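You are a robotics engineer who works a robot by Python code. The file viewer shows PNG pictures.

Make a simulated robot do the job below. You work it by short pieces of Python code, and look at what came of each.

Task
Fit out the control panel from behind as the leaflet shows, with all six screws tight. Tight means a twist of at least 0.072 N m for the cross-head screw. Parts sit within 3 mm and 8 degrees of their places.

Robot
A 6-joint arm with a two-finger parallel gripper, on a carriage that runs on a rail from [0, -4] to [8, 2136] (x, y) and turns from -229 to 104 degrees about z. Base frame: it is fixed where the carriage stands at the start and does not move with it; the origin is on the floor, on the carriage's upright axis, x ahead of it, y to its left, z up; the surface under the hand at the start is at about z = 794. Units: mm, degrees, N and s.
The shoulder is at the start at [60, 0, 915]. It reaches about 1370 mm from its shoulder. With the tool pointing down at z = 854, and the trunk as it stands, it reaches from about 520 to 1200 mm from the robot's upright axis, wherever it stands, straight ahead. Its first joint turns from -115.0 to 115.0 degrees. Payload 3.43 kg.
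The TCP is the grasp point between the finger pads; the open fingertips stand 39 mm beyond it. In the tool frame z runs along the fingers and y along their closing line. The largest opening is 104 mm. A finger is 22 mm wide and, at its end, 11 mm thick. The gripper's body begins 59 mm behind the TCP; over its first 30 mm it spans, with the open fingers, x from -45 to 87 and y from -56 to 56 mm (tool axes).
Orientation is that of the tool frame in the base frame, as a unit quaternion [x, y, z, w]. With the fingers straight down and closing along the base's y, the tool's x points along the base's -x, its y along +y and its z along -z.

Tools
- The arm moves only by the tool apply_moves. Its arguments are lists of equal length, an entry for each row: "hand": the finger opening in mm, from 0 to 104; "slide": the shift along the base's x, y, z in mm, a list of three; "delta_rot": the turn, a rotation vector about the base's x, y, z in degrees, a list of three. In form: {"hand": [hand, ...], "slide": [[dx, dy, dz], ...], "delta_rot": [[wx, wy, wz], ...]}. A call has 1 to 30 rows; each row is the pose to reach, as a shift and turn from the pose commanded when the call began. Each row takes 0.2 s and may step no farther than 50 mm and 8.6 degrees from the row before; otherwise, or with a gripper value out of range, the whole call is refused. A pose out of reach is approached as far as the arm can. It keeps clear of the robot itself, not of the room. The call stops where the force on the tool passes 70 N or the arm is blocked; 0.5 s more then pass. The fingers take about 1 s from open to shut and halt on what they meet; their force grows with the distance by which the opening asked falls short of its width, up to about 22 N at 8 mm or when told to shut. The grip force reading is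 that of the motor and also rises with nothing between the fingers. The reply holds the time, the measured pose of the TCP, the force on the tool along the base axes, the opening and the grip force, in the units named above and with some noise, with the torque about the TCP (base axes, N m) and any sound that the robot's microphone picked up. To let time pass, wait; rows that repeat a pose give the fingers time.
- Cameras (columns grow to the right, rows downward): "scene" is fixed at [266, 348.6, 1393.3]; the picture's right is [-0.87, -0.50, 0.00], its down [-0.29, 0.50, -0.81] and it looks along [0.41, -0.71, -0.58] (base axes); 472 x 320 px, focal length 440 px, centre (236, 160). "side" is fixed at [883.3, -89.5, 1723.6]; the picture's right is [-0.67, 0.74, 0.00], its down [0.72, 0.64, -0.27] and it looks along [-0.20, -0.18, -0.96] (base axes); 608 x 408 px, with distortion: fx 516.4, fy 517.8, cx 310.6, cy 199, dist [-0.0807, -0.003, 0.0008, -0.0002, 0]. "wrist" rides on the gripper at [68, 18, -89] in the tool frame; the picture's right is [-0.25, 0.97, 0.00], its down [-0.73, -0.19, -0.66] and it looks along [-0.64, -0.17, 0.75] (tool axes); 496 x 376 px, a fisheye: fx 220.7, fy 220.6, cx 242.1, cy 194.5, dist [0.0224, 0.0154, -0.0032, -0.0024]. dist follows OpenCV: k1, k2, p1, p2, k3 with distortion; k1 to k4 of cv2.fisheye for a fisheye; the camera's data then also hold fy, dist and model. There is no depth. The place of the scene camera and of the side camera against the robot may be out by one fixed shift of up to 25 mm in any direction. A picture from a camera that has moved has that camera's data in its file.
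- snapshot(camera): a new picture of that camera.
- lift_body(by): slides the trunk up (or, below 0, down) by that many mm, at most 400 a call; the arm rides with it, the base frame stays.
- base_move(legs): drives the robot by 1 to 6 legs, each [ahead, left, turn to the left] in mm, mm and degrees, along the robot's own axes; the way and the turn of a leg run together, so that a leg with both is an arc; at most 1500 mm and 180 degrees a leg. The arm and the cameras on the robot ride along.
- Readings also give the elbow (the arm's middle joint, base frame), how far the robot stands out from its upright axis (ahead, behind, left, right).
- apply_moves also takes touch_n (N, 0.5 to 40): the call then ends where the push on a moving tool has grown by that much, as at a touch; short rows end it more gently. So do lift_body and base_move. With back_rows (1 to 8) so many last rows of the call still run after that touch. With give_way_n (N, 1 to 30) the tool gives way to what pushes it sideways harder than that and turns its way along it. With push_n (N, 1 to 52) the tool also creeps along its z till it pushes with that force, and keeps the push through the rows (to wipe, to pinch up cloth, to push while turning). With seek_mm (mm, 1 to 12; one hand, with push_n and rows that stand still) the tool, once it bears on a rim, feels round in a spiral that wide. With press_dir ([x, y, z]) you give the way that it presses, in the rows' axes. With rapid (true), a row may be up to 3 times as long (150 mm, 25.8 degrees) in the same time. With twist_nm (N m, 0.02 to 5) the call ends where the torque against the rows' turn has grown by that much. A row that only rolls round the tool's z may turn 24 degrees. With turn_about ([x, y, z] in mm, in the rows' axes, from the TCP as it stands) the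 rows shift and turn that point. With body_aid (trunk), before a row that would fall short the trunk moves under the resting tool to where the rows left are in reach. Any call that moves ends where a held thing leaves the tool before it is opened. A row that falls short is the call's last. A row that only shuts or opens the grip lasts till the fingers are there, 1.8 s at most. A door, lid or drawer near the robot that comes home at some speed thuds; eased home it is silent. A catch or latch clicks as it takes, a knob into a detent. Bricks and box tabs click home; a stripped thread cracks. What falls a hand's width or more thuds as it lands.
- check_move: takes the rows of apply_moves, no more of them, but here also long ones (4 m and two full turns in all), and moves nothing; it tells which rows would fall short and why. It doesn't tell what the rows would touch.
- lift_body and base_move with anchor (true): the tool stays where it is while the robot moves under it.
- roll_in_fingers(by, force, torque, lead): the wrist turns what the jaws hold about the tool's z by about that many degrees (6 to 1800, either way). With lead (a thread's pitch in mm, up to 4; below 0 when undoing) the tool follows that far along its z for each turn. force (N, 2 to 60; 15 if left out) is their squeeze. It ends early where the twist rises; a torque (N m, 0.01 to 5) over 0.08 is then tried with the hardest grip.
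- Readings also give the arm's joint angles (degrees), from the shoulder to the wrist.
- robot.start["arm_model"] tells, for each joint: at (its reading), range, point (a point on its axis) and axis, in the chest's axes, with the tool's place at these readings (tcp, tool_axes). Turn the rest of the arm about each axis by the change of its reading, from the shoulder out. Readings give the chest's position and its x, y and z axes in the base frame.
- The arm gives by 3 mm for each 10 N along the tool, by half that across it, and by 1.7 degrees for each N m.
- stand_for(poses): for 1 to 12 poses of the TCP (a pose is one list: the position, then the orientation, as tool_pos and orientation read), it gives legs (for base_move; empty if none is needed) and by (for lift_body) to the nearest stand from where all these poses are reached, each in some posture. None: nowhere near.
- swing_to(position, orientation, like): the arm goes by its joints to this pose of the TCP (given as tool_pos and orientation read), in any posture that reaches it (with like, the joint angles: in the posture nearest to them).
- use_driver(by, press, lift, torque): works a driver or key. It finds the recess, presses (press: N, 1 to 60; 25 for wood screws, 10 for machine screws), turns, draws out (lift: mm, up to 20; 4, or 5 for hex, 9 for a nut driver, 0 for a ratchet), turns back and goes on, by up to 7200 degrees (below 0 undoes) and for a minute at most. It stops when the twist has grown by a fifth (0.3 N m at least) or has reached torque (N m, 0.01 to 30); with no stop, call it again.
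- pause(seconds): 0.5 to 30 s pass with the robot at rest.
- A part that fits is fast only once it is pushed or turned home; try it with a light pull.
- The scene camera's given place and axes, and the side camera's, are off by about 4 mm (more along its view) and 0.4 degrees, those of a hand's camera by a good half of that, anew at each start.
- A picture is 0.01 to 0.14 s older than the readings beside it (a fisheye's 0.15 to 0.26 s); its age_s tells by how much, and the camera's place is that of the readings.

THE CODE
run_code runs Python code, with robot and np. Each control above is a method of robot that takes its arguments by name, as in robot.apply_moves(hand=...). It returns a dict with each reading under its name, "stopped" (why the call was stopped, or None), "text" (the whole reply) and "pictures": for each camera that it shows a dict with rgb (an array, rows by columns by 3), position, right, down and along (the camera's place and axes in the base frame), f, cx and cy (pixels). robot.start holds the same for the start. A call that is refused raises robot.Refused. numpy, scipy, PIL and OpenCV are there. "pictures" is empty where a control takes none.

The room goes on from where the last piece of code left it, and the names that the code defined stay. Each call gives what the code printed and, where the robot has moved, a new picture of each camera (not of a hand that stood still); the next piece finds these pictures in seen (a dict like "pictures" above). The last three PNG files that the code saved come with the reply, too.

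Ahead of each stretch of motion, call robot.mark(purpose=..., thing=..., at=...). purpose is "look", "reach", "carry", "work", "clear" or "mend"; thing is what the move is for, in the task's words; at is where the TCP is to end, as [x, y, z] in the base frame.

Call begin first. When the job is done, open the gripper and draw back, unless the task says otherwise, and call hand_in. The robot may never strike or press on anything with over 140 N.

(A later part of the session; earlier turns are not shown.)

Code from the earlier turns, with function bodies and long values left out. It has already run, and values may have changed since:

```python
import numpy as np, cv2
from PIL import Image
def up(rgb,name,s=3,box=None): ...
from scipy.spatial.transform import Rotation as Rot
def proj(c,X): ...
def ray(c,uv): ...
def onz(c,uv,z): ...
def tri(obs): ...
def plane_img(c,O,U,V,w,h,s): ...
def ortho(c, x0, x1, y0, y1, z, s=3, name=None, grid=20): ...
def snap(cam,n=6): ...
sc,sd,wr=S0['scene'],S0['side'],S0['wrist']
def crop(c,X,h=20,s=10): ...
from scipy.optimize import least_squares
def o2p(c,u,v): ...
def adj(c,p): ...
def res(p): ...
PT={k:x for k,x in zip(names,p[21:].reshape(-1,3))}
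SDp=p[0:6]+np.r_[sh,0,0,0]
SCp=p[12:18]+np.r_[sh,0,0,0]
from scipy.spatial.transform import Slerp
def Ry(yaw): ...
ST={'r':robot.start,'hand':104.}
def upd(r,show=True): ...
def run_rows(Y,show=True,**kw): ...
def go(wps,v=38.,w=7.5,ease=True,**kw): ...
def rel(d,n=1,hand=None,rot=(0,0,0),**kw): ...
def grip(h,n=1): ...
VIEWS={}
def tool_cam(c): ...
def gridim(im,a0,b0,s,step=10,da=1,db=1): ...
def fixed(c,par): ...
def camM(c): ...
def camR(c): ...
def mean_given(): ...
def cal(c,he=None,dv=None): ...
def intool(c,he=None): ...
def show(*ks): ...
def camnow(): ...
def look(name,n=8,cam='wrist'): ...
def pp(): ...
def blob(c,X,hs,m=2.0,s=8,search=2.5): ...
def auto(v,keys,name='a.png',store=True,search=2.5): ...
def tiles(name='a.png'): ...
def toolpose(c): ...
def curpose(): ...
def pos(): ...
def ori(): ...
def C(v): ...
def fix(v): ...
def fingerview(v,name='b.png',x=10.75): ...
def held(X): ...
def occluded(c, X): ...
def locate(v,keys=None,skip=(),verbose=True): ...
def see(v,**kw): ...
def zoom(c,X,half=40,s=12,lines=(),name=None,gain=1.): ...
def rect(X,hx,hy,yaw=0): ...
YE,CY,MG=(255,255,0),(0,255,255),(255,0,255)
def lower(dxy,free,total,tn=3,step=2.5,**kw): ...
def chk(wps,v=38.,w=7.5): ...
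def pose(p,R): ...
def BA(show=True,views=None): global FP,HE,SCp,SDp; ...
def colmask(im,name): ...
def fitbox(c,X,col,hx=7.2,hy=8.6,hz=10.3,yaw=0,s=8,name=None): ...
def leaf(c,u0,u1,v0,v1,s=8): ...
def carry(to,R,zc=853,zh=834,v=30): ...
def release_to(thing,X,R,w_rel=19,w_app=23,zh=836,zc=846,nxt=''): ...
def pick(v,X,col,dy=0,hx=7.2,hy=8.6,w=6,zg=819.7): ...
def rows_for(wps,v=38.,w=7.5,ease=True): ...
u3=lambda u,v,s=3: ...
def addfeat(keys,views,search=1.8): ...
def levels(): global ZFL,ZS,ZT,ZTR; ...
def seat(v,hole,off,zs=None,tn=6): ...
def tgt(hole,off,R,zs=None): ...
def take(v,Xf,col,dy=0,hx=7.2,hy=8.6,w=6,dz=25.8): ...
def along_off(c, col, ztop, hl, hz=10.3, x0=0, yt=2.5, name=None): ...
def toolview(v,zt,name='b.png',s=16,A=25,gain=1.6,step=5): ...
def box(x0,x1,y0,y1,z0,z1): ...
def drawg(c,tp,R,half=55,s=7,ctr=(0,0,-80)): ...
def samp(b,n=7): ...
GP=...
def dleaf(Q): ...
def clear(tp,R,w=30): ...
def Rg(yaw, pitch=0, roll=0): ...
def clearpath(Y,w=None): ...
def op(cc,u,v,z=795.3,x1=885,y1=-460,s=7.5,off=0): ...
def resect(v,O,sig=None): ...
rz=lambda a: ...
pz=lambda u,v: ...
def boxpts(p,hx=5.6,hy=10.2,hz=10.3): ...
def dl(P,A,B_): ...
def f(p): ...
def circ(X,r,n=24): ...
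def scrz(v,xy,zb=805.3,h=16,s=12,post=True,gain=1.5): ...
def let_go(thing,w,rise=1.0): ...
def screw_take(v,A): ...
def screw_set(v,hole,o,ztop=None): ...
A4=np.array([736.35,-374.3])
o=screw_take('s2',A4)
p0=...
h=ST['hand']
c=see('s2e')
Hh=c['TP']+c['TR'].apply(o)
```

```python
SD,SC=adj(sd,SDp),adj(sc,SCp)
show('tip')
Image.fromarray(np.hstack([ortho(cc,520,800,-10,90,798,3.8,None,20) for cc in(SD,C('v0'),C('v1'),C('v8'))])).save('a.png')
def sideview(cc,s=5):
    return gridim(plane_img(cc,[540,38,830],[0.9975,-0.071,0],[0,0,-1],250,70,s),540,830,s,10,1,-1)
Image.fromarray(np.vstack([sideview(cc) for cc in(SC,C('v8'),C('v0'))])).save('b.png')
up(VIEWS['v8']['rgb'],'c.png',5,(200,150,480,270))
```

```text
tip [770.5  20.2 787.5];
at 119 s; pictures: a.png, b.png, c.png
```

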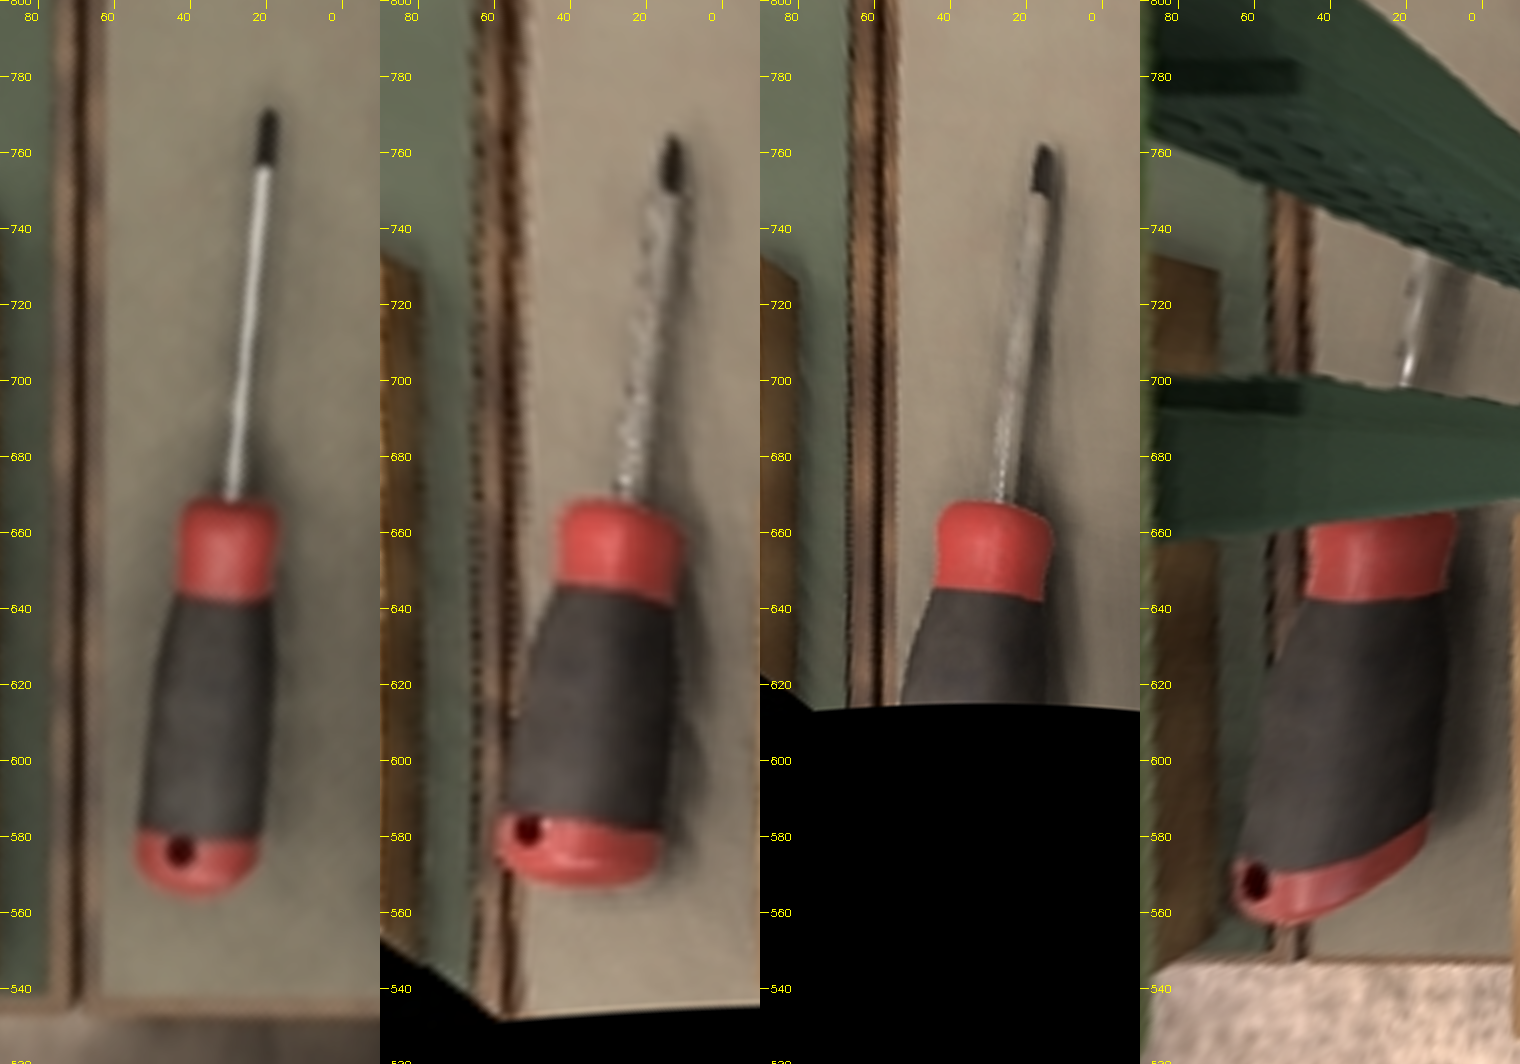

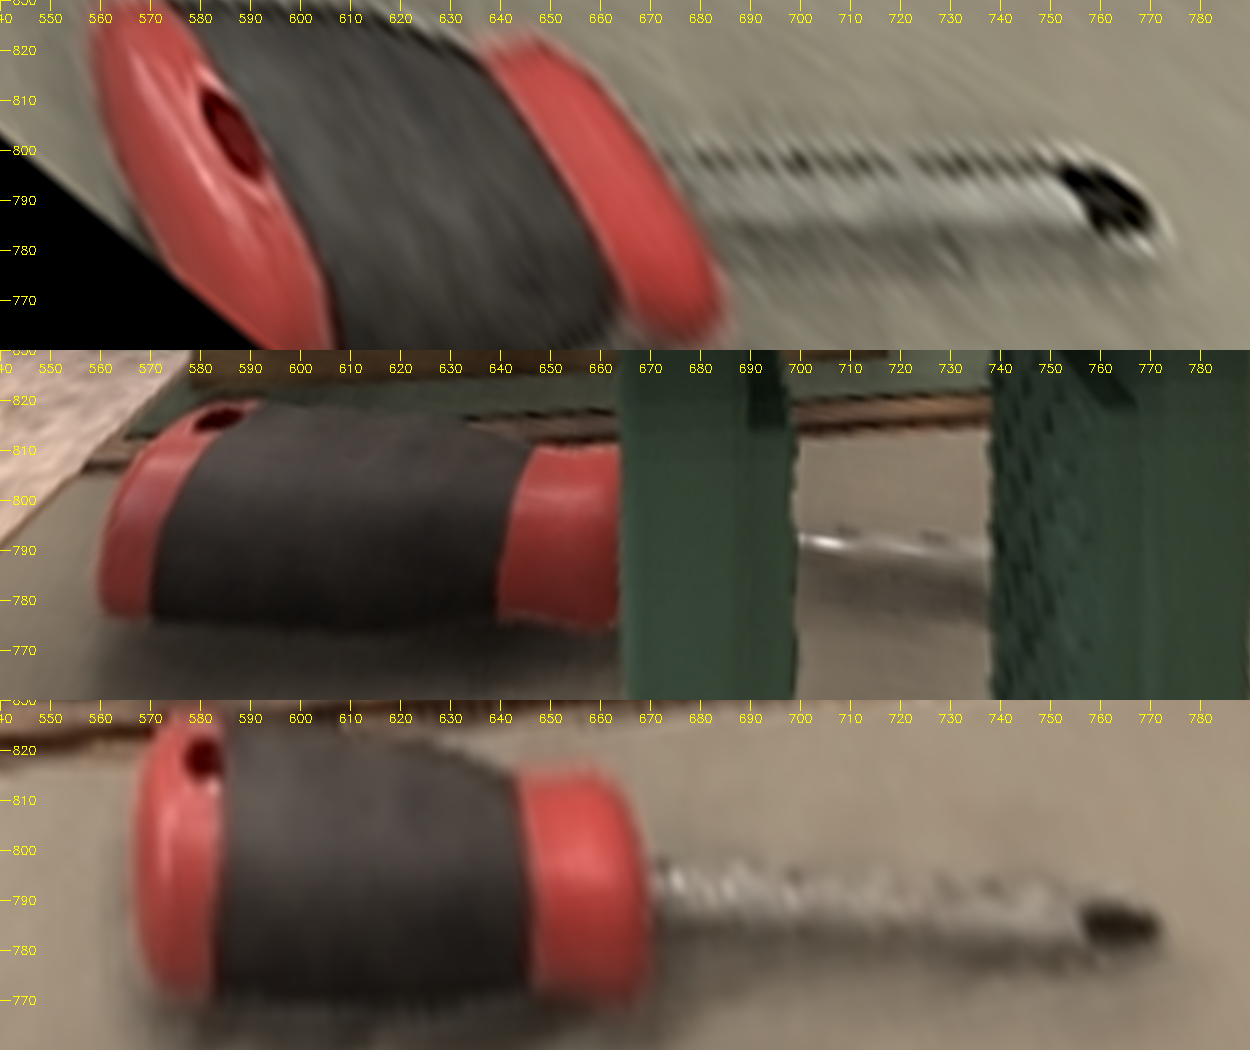

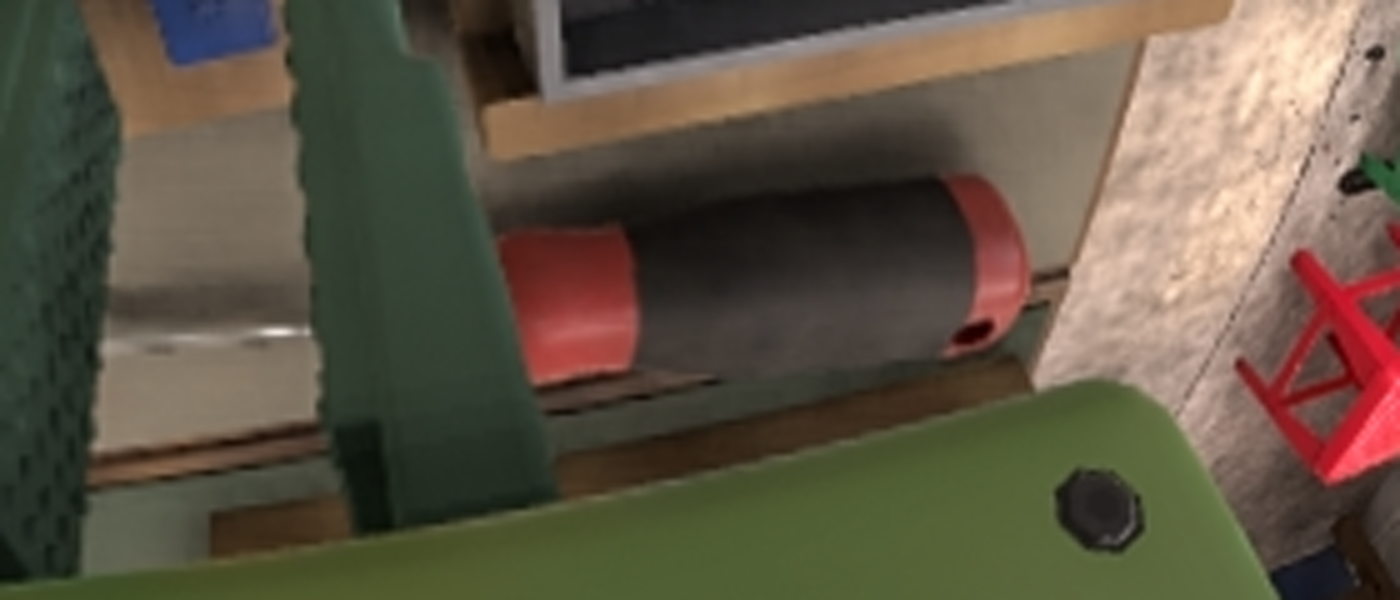

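```python
def o3(cc,u,v,off): return ray(cc,proj(cc,[800-v/3.8,90-(u-off)/3.8,798]))
E_=[(SD,0,[(141,800,0),(262,800,0),(152,700,1),(273,700,1),(179,560,2),(277,560,2),(236,450,3),(262,200,3)]),
(C('v0'),380,[(505,780,0),(666,780,0),(515,700,1),(674,700,1),(558,560,2),(682,560,2),(631,450,3),(662,250,3)]),
(C('v1'),760,[(903,690,1),(1050,690,1),(938,560,2),(1050,560,2),(1007,450,3),(1035,250,3)]),
(C('v8'),1140,[(1250,780,0),(1437,780,0),(1268,700,1),(1446,700,1)])]
TIPS=[(SD,o3(SD,269,108,0)),(C('v0'),o3(C('v0'),673,134,380)),(C('v1'),o3(C('v1'),1045,144,760))]
def f(p):
    T=p[:3];a=np.array([1,p[3],p[4]]);a/=np.linalg.norm(a);rr=[p[5],p[6],p[7],0];r=[]
    for cc,off,L in E_:
        for u,v,k in L:
            d=o3(cc,u,v,off);n=np.cross(d,a);n/=np.linalg.norm(n);e=(T-cc['position'])@n;r.append(abs(e)-rr[k] if k<3 else e)
    for cc,d in TIPS: r+=list(np.cross(T-cc['position'],d))
    return r
s=least_squares(f,[771,20.5,787,-.089,-.055,16,16,12]);print(np.round(s.x,3),np.round(np.std(s.fun),2))
DT=s.x[:3];DA=np.array([1,s.x[3],s.x[4]]);DA/=np.linalg.norm(DA);DE=DT-DA*208.5;print(DE,np.degrees(np.arctan(s.x[3:5])))
def Rdrv(a,up=True):
    z=a/np.linalg.norm(a);y=np.cross(z,[0,0,1.]);y/=np.linalg.norm(y);x=np.cross(y,z);return Rot.from_matrix(np.c_[x,y,z])
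RD=Rdrv(DA);print(RD.as_matrix().round(3))
TD=DE+DA*18
print(TD,'lowest body pts',[np.round(TD+RD.apply(q),1) for q in([-23,0,-59],[-45,0,-66])])
print(robot.stand_for(poses=[pose(TD,RD)])['text'])
print(robot.stand_for(poses=[pose(TD,RD),pose(TD-DA*55,RD),pose(TD+[0,0,80],RD)])['text'])
chk([(pos()+[0,0,80],None,None),(TD+[-40,0,90],RD,None),(TD,RD,None)])
print(ST['r']['joint angles'])
```

```text
[ 7.70484e+02  2.00830e+01  7.86623e+02 -9.20000e-02 -5.40000e-02
  1.64730e+01  1.64250e+01  1.30460e+01] 0.48
[563.17164912  39.25403641 797.85626624] [-5.28332235 -3.10148313]
[[ 0.054 -0.092  0.994]
 [-0.005 -0.996 -0.092]
 [ 0.999 -0.    -0.054]]
[581.06914588  37.59899013 796.88650782] lowest body pts [array([521.2,  43.1, 777.1]), array([513. ,  43.9, 755.5])]
legs: [[-52.3, 148.5, 0.0]]
by: -500.0
legs: None
by: None
would fall short: row 13, 14, 15, 16, 17, 18, 19, 20, 21, 22, 23, 24, 25, 26, 27, 28, 29, 30 (row 13: joint 3 at its end (1 is at the shoulder); short by 10.0 mm and 7.0 degrees; no clear posture reaches the last pose from here; with body_aid the robot looks for a place from which the rows are in reach)
[-10.1, 31.4, 0.0, 132.3, 0.2, 16.2, 48.5]
at 119 s; pictures: scene, wrist, side
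```

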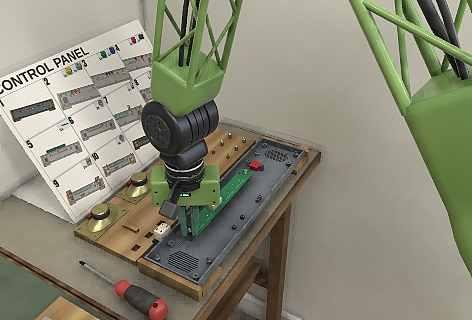

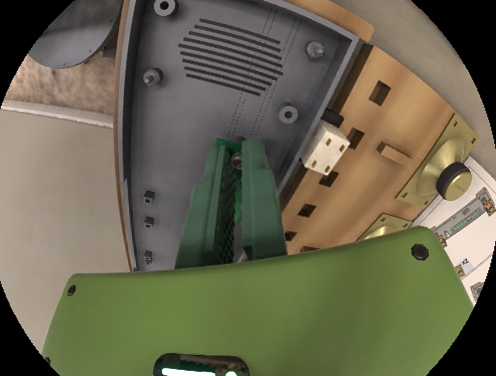

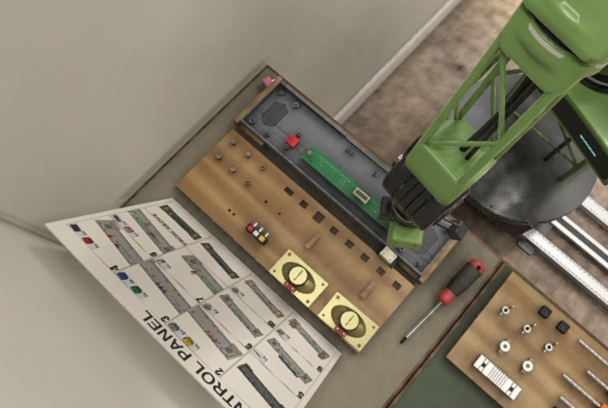

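```python
AM=robot.start['arm_model']
def fk(q):
    R=Rot.identity();t=np.zeros(3);pts=[]
    for i in range(7):
        a=np.array(AM['axis'][i],float);P0=np.array(AM['point'][i],float);pts.append(R.apply(P0)+t)
        if not a.any():continue
        Ri=Rot.from_rotvec(a/np.linalg.norm(a)*np.radians(q[i]-AM['at'][i]));t=t+R.apply(P0-Ri.apply(P0));R=R*Ri
    return R.apply(AM['tcp'])+t,R*Rot.from_matrix(np.array(AM['tool_axes']).T),pts
LO=np.array([-26.3,-18,2,-164,-115,-172.]);HI=np.array([26.3,155,147,164,115,172.])
def ik(p,R,stand,q0):
    y,hd,dz=stand;Rh=Rot.from_euler('z',hd,degrees=True);pc=Rh.inv().apply(np.array(p)-[-0.7,y,913.5+dz]);Rc=Rh.inv()*R
    def f(q):
        a,b,_=fk(np.insert(q,2,0));return np.r_[a-pc,(b*Rc.inv()).as_rotvec()*300]
    s=least_squares(f,np.clip(q0,LO+.1,HI-.1),bounds=(LO,HI),max_nfev=40);return s.x,np.linalg.norm(s.fun)
print(ik(pos(),ori(),(0,-19.5,0),[-10,30,130,0,16,48]))
TD=DE+DA*19
NEED={'drv':(TD,RD),'drv back':(TD-DA*25,RD),'drv up':(TD+[-10,0,70],RD),'bL':([622,-114,1015],Ry(-20)),'sL2':([563,-43,1008],Ry(-20)),'sR1':([641,-454,1025],Ry(-60)),'sR2':([561,-413,1025],Ry(-60)),'pink':([557,-485,815],Rg(-90,15)),'spk':([805,-70,850],Ry(0)),'spkL':([603,-63,850],Ry(-90))}
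for stand in((70,-19.5,-490),(100,-22,-500),(130,-26,-500),(160,-29,-480)):
    print(stand)
    for k,(p_,R_) in NEED.items():
        q,e=ik(p_,R_,stand,[0,10,130,0,-40 if 'drv' in k else 80,0]);print('  ',k,np.round(q,0),round(e,1))
```

```text
(array([-9.98933746e+00,  3.13312426e+01,  1.32066051e+02,  5.15068377e-02,
        1.64071233e+01,  4.84653469e+01]), np.float64(3.25593623667701e-13))
(70, -19.5, -490)
   drv [-21.  -7. 144.  11. -44. 172.] 3.8
   drv back [-22.  -9. 146.  11. -44. 172.] 2.1
   drv up [-21. -12. 138.  12. -33. 170.] 0.0
   bL [ -3.   8.  71.   0. 101.   4.] 0.0
   sL2 [-9.  2. 80. -0. 98. 10.] 0.0
   sR1 [ 21.  29.  37.  -0. 115.  19.] 0.0
   sR2 [ 23.  18.  56.   0. 106.  17.] 0.0
   pink [ 24.  16.  86. -12.  68.  50.] 0.0
   spk [-10.  22.  72.   0.  86.  -9.] 0.0
   spkL [-8.  4. 97. -0. 79. 78.] 0.0
(100, -22, -500)
   drv [-21.  -7. 142.   9. -42. 172.] 14.5
   drv back [-21. -10. 144.  10. -41. 172.] 13.3
   drv up [-20. -12. 136.   9. -31. 172.] 8.8
   bL [ -3.   9.  68.  -0. 102.   1.] 0.0
   sL2 [-9.  2. 78. -0. 99.  7.] 0.0
   sR1 [ 20.  30.  33.   0. 115.  18.] 12.1
   sR2 [ 22.  21.  50.  -0. 109.  16.] 0.0
   pink [ 23.  18.  83. -11.  69.  48.] 0.0
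   spk [-11.  22.  70.  -0.  88. -11.] 0.0
   spkL [-8.  5. 95.  0. 80. 76.] 0.0
(130, -26, -500)
   drv [-22.  -7. 142.   8. -41. 172.] 25.6
   drv back [-22.  -9. 144.   8. -41. 172.] 25.1
   drv up [-21. -12. 136.   8. -30. 172.] 20.9
   bL [ -5.  10.  67.  -0. 103.  -1.] 0.0
   sL2 [-10.   3.  77.   0. 100.   4.] 0.0
   sR1 [ 17.  32.  30.   0. 115.  16.] 19.8
   sR2 [ 20.  23.  46.   0. 111.  14.] 0.0
   pink [ 21.  19.  80. -11.  70.  46.] 0.0
   spk [-13.  23.  69.  -0.  88. -13.] 0.0
   spkL [-9.  6. 94.  0. 80. 73.] 0.0
(160, -29, -480)
   drv [-22.  -5. 143.   6. -44. 172.] 38.4
   drv back [-23.  -8. 145.   6. -44. 172.] 38.5
   drv up [-22. -11. 137.   7. -33. 172.] 34.6
   bL [ -6.  11.  69.   0. 100.  -3.] 0.0
   sL2 [-10.   4.  79.  -0.  97.   1.] 0.0
   sR1 [ 16.  34.  29.   0. 115.  15.] 17.0
   sR2 [ 18.  24.  46.  -0. 109.  13.] 0.0
   pink [ 19.  21.  79. -11.  69.  45.] 0.0
   spk [-14.  23.  70.   0.  86. -15.] 0.0
   spkL [-10.   7.  95.   0.  78.  71.] 0.0
at 119 s; pictures: none, as the robot has not moved
```

```python
def ika(p,R,stand):
    # closed form for this arm, elbow up; returns both wrist postures
    y,hd,dz=stand;Rh=Rot.from_euler('z',hd,degrees=True);W=Rh.inv().apply(np.array(p)-R.apply([0,0,214.5])-[-0.7,y,913.5+dz])-[60,0,0];Rc=(Rh.inv()*R).as_matrix()
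    q1=-np.degrees(np.arctan2(W[1],W[0]));r=np.hypot(W[0],W[1]);d=np.hypot(r,W[2]);L1,L2=691.5,462.4
    cs=(d*d-L1*L1-L2*L2)/(2*L1*L2)
    if abs(cs)>1:return []
    e=np.degrees(np.arccos(cs));q4=e+9.62;al=np.degrees(np.arccos((L1*L1+d*d-L2*L2)/(2*L1*d)));q2=np.degrees(np.arctan2(r,W[2]))-al-3.85
    F=(Rot.from_euler('z',-q1,degrees=True)*Rot.from_euler('y',q2+q4,degrees=True)).as_matrix();M=F.T@Rc
    out=[]
    for sg in(1,-1):
        q6=sg*np.degrees(np.arccos(np.clip(M[2,2],-1,1)));q5=np.degrees(np.arctan2(sg*M[1,2],sg*M[0,2]));q7=np.degrees(np.arctan2(sg*M[2,1],-sg*M[2,0]))
        out.append(np.array([q1,q2,q4,q5,q6,q7]))
    return out
print(np.round(ika(pos(),ori(),(0,-19.5,0)),1))
def margin(p,R,stand):
    best=(-99,None)
    for q in ika(p,R,stand):
        m=np.minimum(q-LO,HI-q)*np.array([1,1,1,1,1,1]);m[2]=min(m[2],q[2]-30)
        if m.min()>best[0]:best=(m.min(),q)
    return best
RDd=RD*Rot.from_euler('z',180,degrees=True)
for nm,Rd in(('up',RD),('down',RDd)):
    NEED.update({'drv':(TD,Rd),'drv back':(TD-DA*20,Rd),'drv up':(TD+[0,0,60],Rd)});res_=[]
    for y in range(0,700,20):
        for dz in range(-520,461,40):
            for hd in range(-55,-5,3):
                st=(y,hd,dz)
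                if margin(TD,Rd,st)[0]<1:continue
                res_.append((min(margin(p_,R_,st)[0] for p_,R_ in NEED.values()),st))
    res_.sort(reverse=True);print(nm,[(round(a,1),b) for a,b in res_[:8]]);print('  dz=0:',[(round(a,1),b) for a,b in res_ if b[2]==0][:4]);print('  low:',[(round(a,1),b) for a,b in res_ if b[2]<-380][:4])
```

```text
[[-1.000e+01  3.130e+01  1.321e+02  1.000e-01  1.640e+01  4.850e+01]
 [-1.000e+01  3.130e+01  1.321e+02 -1.799e+02 -1.640e+01 -1.315e+02]]
up [(np.float64(10.7), (520, -46, 440)), (np.float64(10.5), (520, -49, 440)), (np.float64(10.4), (520, -49, 200)), (np.float64(10.4), (520, -46, 240)), (np.float64(10.2), (520, -46, 200)), (np.float64(10.2), (520, -46, 400)), (np.float64(10.2), (520, -49, 240)), (np.float64(10.1), (520, -49, 400))]
  dz=0: [(np.float64(3.6), (480, -37, 0)), (np.float64(3.6), (480, -40, 0)), (np.float64(3.5), (480, -43, 0)), (np.float64(3.5), (480, -55, 0))]
  low: [(np.float64(0.1), (40, -16, -480)), (np.float64(-1.8), (20, -13, -480)), (np.float64(-2.5), (20, -13, -520)), (np.float64(-3.1), (40, -13, -480))]
down [(np.float64(10.7), (520, -46, 440)), (np.float64(10.5), (520, -49, 440)), (np.float64(10.4), (520, -49, 200)), (np.float64(10.4), (520, -46, 240)), (np.float64(10.2), (520, -46, 200)), (np.float64(10.2), (520, -46, 400)), (np.float64(10.2), (520, -49, 240)), (np.float64(10.1), (520, -49, 400))]
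  dz=0: [(np.float64(3.6), (480, -37, 0)), (np.float64(3.6), (480, -40, 0)), (np.float64(3.5), (480, -43, 0)), (np.float64(3.5), (480, -55, 0))]
  low: [(np.float64(0.8), (80, -22, -480)), (np.float64(0.8), (60, -19, -480)), (np.float64(0.8), (80, -19, -480)), (np.float64(0.1), (40, -16, -480))]
at 119 s; pictures: none, as the robot has not moved
```

```python
st=(485,-43,0);NEED.update({'drv':(TD,RD),'drv back':(TD-DA*20,RD),'drv up':(TD+[0,0,60],RD)})
for k,(p_,R_) in NEED.items():m,q=margin(p_,R_,st);print(k,round(m,1),np.round(q,0))
let_go('screw',14)
robot.mark(purpose='reach',thing='screwdriver',at=list(TD))
p0=pos();go([(p0+[0,0,20],None,16),(p0+[0,0,120],Ry(-85),48)],v=40,ease=False)
a=np.radians(31.25);r=upd(robot.base_move(legs=[[-488*np.sin(a),488*np.cos(a),-23.5]]));print(r['text'])
```

```text
drv 5.7 [  7.  56. 141. 135.  99. -12.]
drv back 4.0 [  9.  56. 143. 133. 100. -14.]
drv up 4.6 [  7.  49. 142. 135.  95.  -8.]
bL 25.3 [  1.  32.  95.   0.  53. -24.]
sL2 26.2 [  0.  27. 108.  -0.  46. -23.]
sR1 4.9 [13. 59. 35.  0. 86.  4.]
sR2 10.4 [16. 49. 59.  0. 72.  1.]
pink 9.8 [ 17.  58.  67. -11.  43.  38.]
spk 17.3 [ -9.  48.  84.   0.  48. -34.]
spkL 25.5 [ -1.  38. 108.   0.  33.  48.]
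t 119.5 pos [622.0, -113.3, 837.7] ypr [-5.815e+01 -1.600e-01  4.000e-02] F [0.2, 0.3, -0.2] M [-0.01, -0.03, -0.03] w 13.6 gf 0.1 stop: None
    {"joints allow a turn about the tool's z of": [120.0, -220.0]}
t 121.4 pos [623.9, -114.8, 956.2] ypr [-8.489e+01  8.000e-02  8.000e-02] F [1.3, -0.8, -0.1] M [-0.02, 0.01, 0.02] w 48.1 gf 0.1 stop: None
    {"joints allow a turn about the tool's z of": [90.0, -240.0]}
t 124.3 pos [528.7, 128.6, 957.2] ypr [-108.3     0.13    0.19] F [0.0, 1.3, -1.0] M [0.0, -0.03, 0.0] w 48.1 gf 0.1 stop: None
t: 124.3
tool_pos: [528.7, 128.6, 957.2]
orientation: [0.811, 0.586, 0.0, -0.002]
wrist_force: [0.0, 1.3, -1.0]
moment: [0.0, -0.03, 0.0]
grip_width: 48.1
gripper_force: 0.1
joint angles: [-10.1, 21.5, 0.0, 127.1, 0.2, 31.5, 75.3]
elbow: [293.4, 282.4, 1537.5]
trunk travel left (down, up): [-530.0, 460.0]
robot x, y, heading: [3.5, 481.8, -43.1]
stands out: [692.0, 1382.0, 1473.0, 616.0]
chest position: [1.9, 480.6, 914.9]
chest axes: [[0.7301, -0.6834, 0.0], [0.6834, 0.7301, 0.0], [0.0, 0.0, 1.0]]
at 124 s; pictures: scene, wrist, side
```

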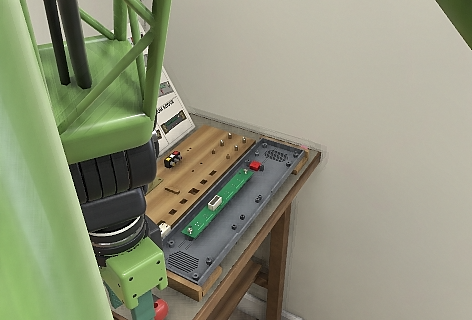

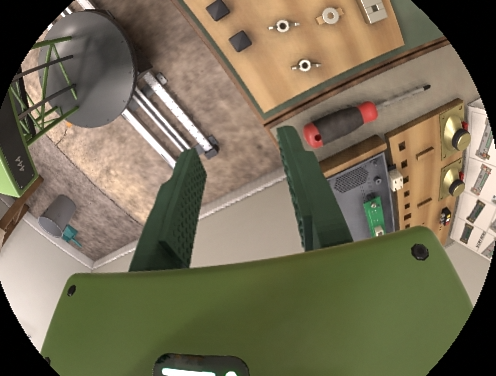

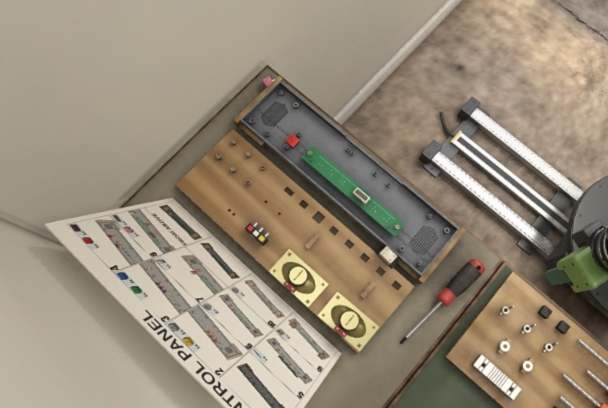

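```python
STAND=(481.0,-43.1,1.4)
def qpath(Y,every=2):
    p0,r0=pos(),ori();q=np.delete(np.array(ST['r']['joint angles']),2);out=[]
    for y in Y:
        S_=ika(p0+y[:3],Rot.from_rotvec(y[3:6],degrees=True)*r0,STAND)
        if not S_: print('unreachable');return
        q=min(S_,key=lambda s:np.abs(s-q).sum());out.append(q)
    out=np.array(out);print('min margin',np.round(np.minimum(out-LO,HI-out).min(0),1),'max step',np.round(np.abs(np.diff(out,axis=0)).max(0),1),'end',np.round(out[-1]));return out
H1=TD-DA*24+[0,0,24]
mid=Slerp([0,1],Rot.concatenate([ori(),RD]))(0.75)
W_=[(H1+[-6,15,55],mid,48),(H1,RD,48)]
Y=rows_for(W_,v=34,w=8);qpath(Y);chk(W_,v=34,w=8)
p0,r0=pos(),ori()
print(min(((p0+y[:3]+(Rot.from_rotvec(y[3:6],degrees=True)*r0).apply(GP))@np.array([[1,0],[0,0],[0,1]])-[520,830]).clip(-1e3,1e3).tolist().__len__() and min(max(520-q[0],q[2]-812) for q in p0+y[:3]+(Rot.from_rotvec(y[3:6],degrees=True)*r0).apply(GP)) for y in Y))
```

```text
min margin [ 16.5  39.6   2.7  31.   15.7 100.9] max step [ 2.7  4.2  1.6 16.   9.  13. ] end [  8.  54. 144. 133.  99. -13.]
every row is in reach
15.261332664260578
at 124 s; pictures: scene, wrist, side
```

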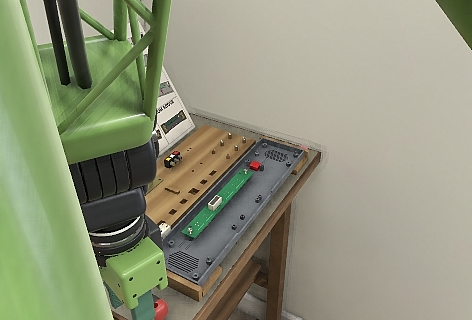

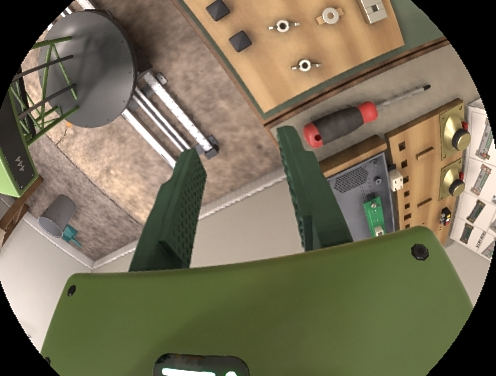

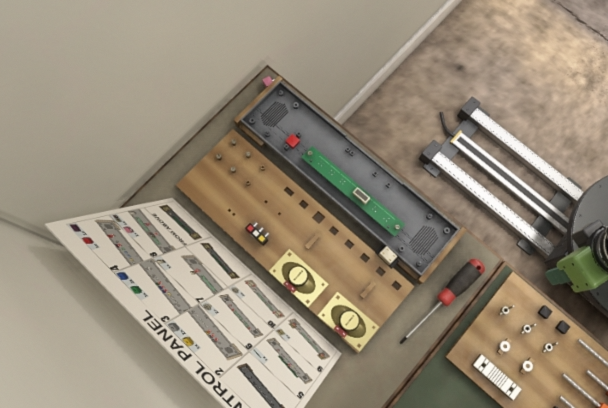

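```python
import inspect
print(pos(), ori().as_quat() if hasattr(ori(),'as_quat') else ori())
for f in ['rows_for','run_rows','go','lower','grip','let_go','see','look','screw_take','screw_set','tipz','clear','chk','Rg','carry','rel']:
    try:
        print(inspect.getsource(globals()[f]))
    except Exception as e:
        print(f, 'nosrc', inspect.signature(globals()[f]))
print(TD,H1,RD.as_quat(),len(Y['hand']) if isinstance(Y,dict) else len(Y))
```

```text
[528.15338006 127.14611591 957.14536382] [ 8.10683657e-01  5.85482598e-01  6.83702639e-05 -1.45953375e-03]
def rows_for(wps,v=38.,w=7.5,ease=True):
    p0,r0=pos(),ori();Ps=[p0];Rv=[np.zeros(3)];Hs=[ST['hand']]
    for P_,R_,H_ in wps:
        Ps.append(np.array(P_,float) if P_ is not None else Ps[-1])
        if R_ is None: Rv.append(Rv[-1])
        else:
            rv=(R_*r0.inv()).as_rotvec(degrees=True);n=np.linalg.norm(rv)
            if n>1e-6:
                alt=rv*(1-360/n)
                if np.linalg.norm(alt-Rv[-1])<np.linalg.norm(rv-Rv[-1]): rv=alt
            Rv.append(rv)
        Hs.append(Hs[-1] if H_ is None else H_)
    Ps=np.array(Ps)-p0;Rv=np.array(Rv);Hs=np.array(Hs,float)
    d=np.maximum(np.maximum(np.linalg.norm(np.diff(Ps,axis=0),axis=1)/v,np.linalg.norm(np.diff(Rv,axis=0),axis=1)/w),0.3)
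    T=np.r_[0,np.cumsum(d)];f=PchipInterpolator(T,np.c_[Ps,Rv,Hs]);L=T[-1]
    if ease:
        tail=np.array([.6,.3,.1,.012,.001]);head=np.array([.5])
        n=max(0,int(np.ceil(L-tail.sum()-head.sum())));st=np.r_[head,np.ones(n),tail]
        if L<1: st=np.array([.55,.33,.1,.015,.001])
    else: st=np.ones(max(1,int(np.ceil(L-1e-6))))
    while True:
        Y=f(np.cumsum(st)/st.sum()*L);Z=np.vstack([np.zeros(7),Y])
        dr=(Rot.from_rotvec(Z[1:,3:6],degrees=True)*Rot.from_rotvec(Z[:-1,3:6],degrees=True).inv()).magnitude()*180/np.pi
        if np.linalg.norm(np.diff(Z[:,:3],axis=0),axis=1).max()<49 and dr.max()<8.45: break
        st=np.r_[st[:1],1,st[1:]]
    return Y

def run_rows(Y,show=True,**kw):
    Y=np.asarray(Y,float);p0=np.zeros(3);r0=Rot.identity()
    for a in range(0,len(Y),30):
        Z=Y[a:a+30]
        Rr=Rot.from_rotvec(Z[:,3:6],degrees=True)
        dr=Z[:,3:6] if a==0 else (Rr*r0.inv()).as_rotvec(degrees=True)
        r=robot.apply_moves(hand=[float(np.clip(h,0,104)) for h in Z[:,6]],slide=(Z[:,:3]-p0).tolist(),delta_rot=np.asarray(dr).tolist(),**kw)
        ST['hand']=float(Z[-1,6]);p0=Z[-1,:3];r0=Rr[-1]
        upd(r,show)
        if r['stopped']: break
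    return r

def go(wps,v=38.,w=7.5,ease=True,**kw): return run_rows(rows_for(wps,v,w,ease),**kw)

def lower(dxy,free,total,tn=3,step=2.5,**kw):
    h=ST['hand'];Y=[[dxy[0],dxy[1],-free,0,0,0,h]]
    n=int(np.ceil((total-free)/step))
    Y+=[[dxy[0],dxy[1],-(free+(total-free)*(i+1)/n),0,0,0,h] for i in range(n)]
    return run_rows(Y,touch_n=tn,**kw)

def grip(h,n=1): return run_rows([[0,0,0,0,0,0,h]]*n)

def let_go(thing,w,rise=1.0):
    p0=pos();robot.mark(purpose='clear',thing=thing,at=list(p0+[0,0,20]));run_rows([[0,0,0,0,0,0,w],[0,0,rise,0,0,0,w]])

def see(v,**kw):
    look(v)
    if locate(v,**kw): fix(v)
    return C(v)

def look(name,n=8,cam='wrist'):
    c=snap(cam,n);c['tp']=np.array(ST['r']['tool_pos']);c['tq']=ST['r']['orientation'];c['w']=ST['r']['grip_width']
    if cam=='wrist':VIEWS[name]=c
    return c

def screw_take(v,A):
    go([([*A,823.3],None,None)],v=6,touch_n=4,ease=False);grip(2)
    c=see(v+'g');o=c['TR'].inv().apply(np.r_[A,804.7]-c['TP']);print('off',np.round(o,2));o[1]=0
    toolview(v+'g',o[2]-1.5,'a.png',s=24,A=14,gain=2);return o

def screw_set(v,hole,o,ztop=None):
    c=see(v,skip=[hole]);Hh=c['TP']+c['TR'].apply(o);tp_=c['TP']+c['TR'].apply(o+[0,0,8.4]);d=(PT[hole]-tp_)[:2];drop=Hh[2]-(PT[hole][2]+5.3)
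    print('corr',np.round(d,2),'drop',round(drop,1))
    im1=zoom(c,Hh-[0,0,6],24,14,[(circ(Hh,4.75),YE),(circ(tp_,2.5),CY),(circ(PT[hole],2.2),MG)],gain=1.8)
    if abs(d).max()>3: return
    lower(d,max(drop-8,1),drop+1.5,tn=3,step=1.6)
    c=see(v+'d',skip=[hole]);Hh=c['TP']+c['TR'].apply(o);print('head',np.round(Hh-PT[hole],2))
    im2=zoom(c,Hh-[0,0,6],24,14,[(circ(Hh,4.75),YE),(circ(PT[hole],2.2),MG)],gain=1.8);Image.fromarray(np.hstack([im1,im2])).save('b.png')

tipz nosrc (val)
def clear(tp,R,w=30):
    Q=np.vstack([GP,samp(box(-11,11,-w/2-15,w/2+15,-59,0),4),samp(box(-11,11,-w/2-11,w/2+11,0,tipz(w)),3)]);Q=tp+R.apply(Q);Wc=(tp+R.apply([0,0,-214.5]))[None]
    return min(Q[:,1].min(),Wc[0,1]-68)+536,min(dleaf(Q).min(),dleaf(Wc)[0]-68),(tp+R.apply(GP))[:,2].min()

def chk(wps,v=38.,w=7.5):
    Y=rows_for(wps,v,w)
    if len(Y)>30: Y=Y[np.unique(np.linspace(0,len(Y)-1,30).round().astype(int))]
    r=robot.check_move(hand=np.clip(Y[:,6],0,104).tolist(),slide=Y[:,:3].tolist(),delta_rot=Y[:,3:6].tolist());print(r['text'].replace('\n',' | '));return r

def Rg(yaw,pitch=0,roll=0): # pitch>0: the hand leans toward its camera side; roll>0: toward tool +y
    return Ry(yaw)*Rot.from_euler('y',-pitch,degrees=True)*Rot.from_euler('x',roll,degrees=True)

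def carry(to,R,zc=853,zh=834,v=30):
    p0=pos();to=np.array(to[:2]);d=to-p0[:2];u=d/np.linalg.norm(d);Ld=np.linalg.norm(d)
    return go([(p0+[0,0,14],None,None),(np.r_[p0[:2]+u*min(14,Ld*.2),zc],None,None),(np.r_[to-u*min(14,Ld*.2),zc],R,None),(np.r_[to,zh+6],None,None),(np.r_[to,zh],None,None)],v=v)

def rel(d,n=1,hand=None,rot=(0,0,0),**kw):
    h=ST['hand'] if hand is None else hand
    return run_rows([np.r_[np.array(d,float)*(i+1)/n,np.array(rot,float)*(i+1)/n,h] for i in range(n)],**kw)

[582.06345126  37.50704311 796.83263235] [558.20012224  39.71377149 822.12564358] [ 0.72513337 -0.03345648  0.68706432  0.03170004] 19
at 124 s; pictures: none, as the robot has not moved
```

```python
robot.mark(purpose='reach',thing='screwdriver',at=[float(x) for x in TD])
Y=rows_for(W_,v=34,w=8)
r=run_rows(Y)
print(r['text'])
c=look('d0')
Image.fromarray(np.clip(c['rgb'],0,255).astype(np.uint8)).resize((992,752),Image.LANCZOS).save('a.png')
```

```text
t 128.5 pos [559.3, 41.4, 820.9] ypr [117.51 -83.69 -62.41] F [-0.5, -0.2, 0.2] M [0.02, 0.02, -0.02] w 48.1 gf 0.0 stop: None
    {"joints allow a turn about the tool's z of": [180.0, -150.0]}
t: 128.5
tool_pos: [559.3, 41.4, 820.9]
orientation: [0.724, -0.035, 0.688, 0.034]
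wrist_force: [-0.5, -0.2, 0.2]
moment: [0.02, 0.02, -0.02]
grip_width: 48.1
gripper_force: 0.0
joint angles: [8.6, 53.9, 0.0, 144.6, 133.0, 99.7, -13.4]
elbow: [406.0, -21.1, 1287.3]
joints allow a turn about the tool's z of: [180.0, -150.0]
trunk travel left (down, up): [-530.0, 460.0]
robot x, y, heading: [-1.4, 478.8, -43.2]
stands out: [752.0, 1382.0, 1472.0, 616.0]
chest position: [2.0, 481.1, 914.9]
chest axes: [[0.7299, -0.6835, 0.0], [0.6835, 0.7299, 0.0], [0.0, 0.0, 1.0]]
at 128 s; pictures: scene, wrist, side, a.png
```

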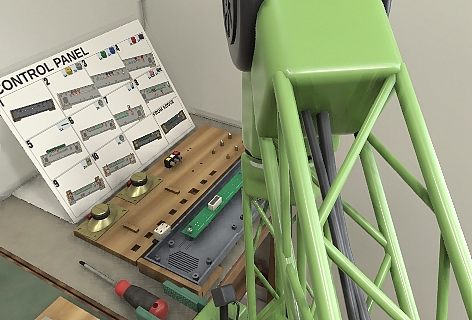

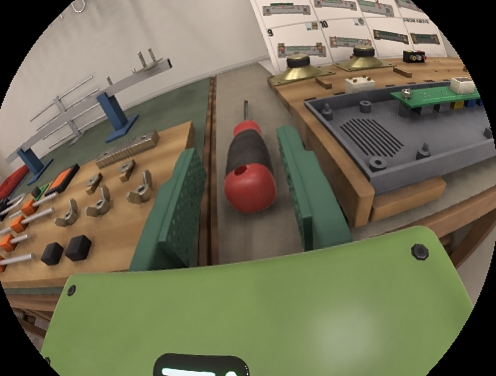

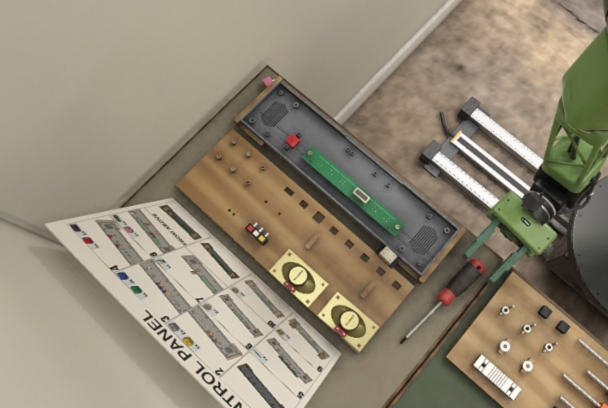

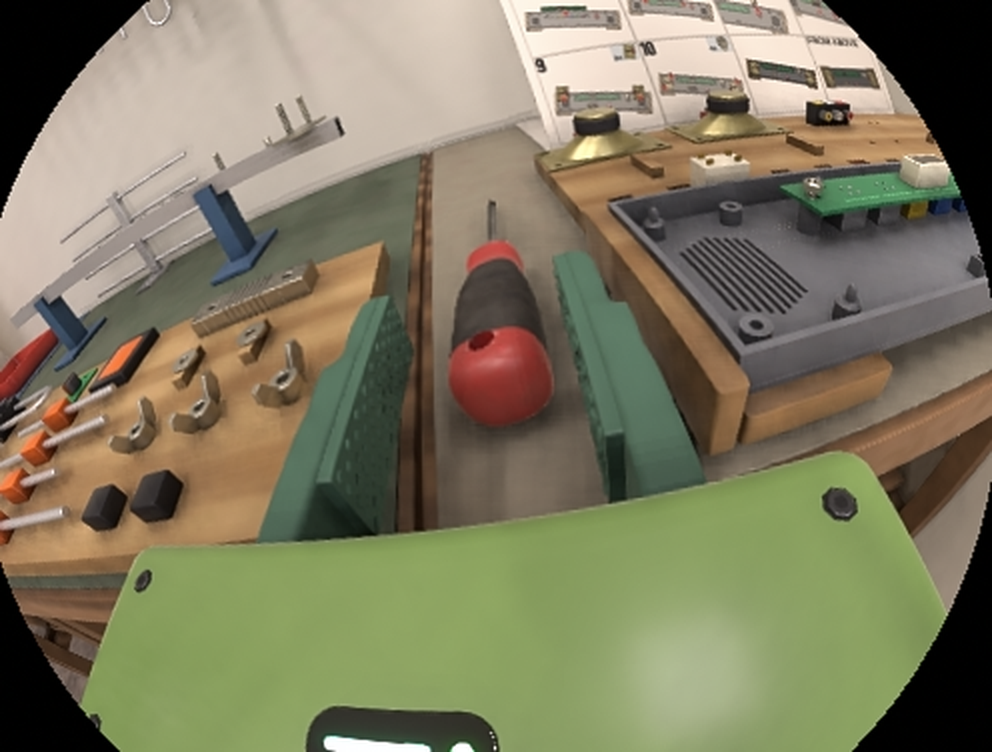

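```python
c=C('d0')
def ring(X,ax,r,n=32):
    ax=np.array(ax,float);ax/=np.linalg.norm(ax);u=np.cross(ax,[0,0,1.]) if abs(ax[2])<.9 else np.cross(ax,[1.,0,0]);u/=np.linalg.norm(u);w=np.cross(ax,u)
    return [np.array(X)+r*(np.cos(a)*u+np.sin(a)*w) for a in np.linspace(0,2*np.pi,n,endpoint=False)]
L=[(ring(DE+DA*14,DA,16.4),YE),(ring(DE+DA*52,DA,16.4),YE),([DT],CY),([DE],CY),([DE,DT],MG)]
im1=zoom(c,DE+DA*45,75,6,L,gain=1.3)
L2=[(circ(PT[k],2.2),YE) for k in ('sL1','sL2','bL','rA')]+[(circ(PT[k],4.9),CY) for k in ('sL1','sL2')]
im2=zoom(c,(PT['sL1']+PT['sL2'])/2+[0,-10,0],75,6,L2,gain=1.5)
Image.fromarray(np.hstack([im1,im2])).save('a.png')
print(c['TP'],proj(c,np.array([PT[k] for k in ('sL1','sL2','bL')])))
```

```text
[558.38492774  40.69981337 821.29140981] [[365.02243521 101.01347784]
 [377.85739486 158.9834732 ]
 [404.86242579  97.73751291]]
at 128 s; pictures: a.png
```

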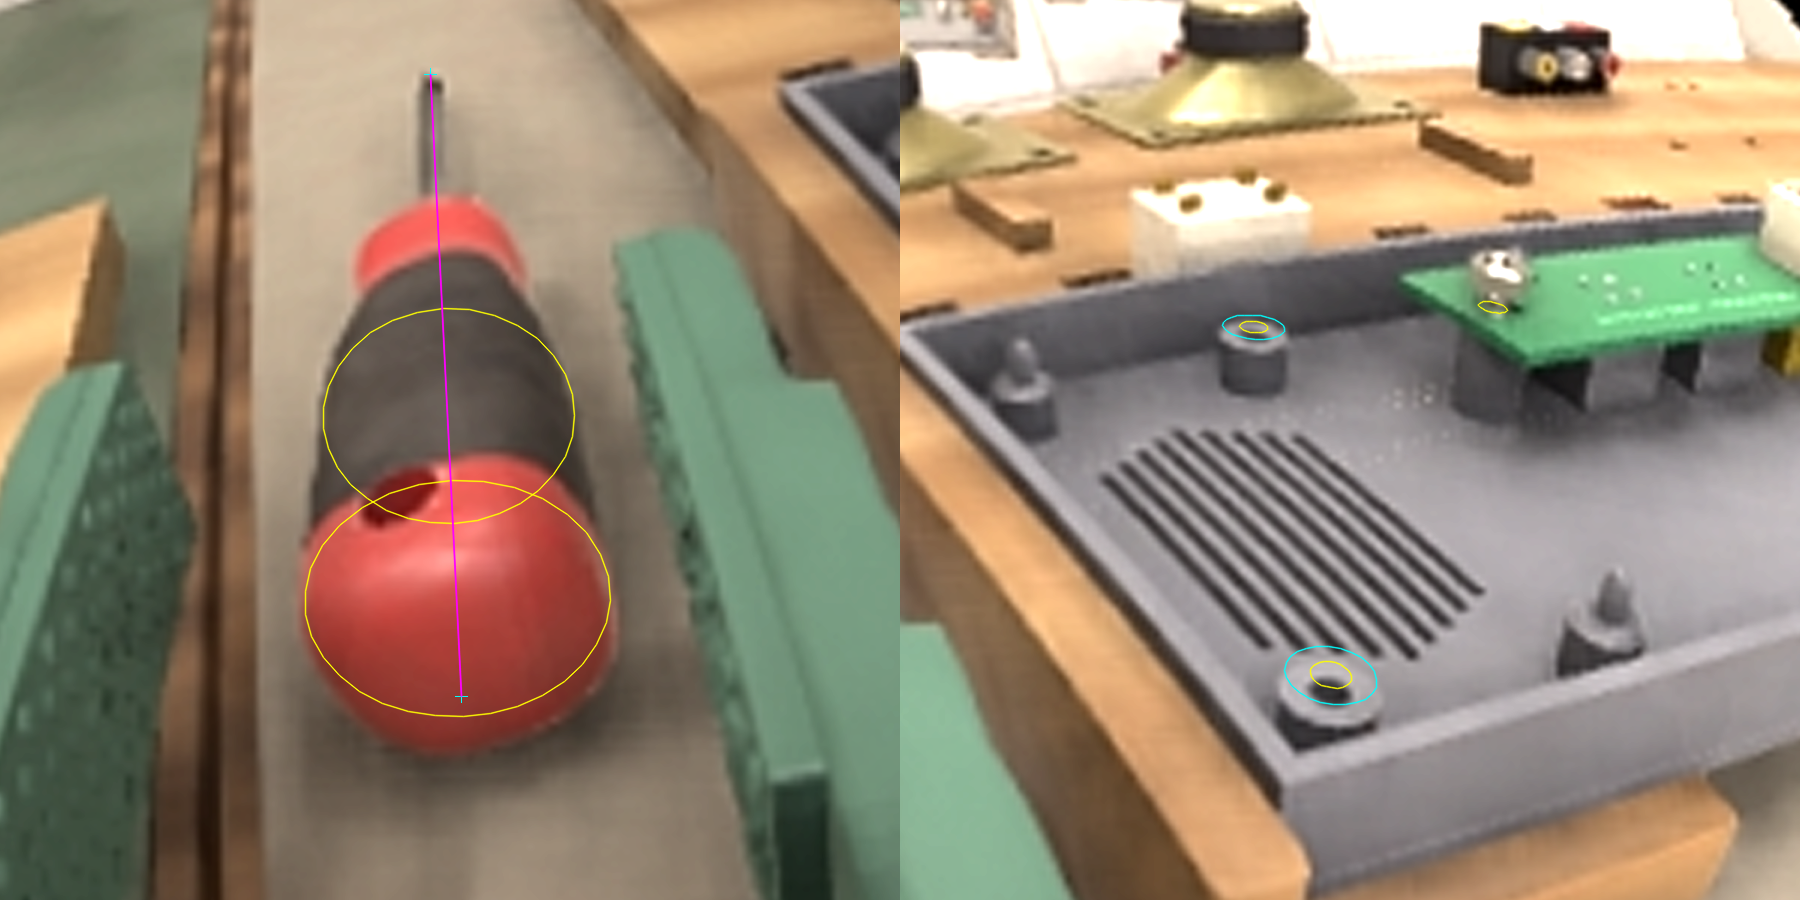

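```python
X0=(PT['sL1']+PT['sL2'])/2+[0,-10,0];u0=proj(c,X0)
f=lambda x,y:u0+(np.array([x-900,y])-450)/6
resect('d0',{'sL1':f(1252,335),'sL2':f(1328,688)})
print(pos(),ori().as_quat(),RD.as_quat())
Y=rows_for([(TD-DA*14+[0,0,5],RD,48),(TD-DA*6,RD,48),(TD,RD,48)],v=5,ease=False)
print(len(Y))
r=run_rows(Y,touch_n=5)
c=look('d1')
L=[(ring(DE+DA*14,DA,16.4),YE),(ring(DE+DA*52,DA,16.4),YE),([DT],CY),([DE],CY),([DE,DT],MG)]
zoom(C('d1'),DE+DA*30,95,5,L,gain=1.3,name='a.png');
```

```text
[ 6.600e-01 -5.380e-01  1.048e+00 -1.000e-03  0.000e+00 -0.000e+00] [[0.0, 0.0], [-0.0, -0.1]]
pose [559.05  40.16 822.34] [118.23 -83.68 -61.67]
[559.04536414  40.16215523 822.33917138] [-0.72448835  0.03491764 -0.68757654 -0.03370305] [ 0.72513337 -0.03345648  0.68706432  0.03170004]
8
t 130.9 pos [581.5, 38.3, 795.7] ypr [120.51 -84.26 -59.41] F [-0.3, 1.2, -0.4] M [-0.02, 0.0, -0.02] w 48.1 gf 0.0 stop: stopped in row 8: the force on the tool changed by as much as was asked; the commanded pose now lies on the row's line, as far along as the tool got
    {"joints allow a turn about the tool's z of": [180.0, -160.0], 'stopped in row 8': "the force on the tool changed by as much as was asked; the commanded pose now lies on the row's line, as far along as the tool got"}
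at 131 s; pictures: scene, wrist, side, a.png
```

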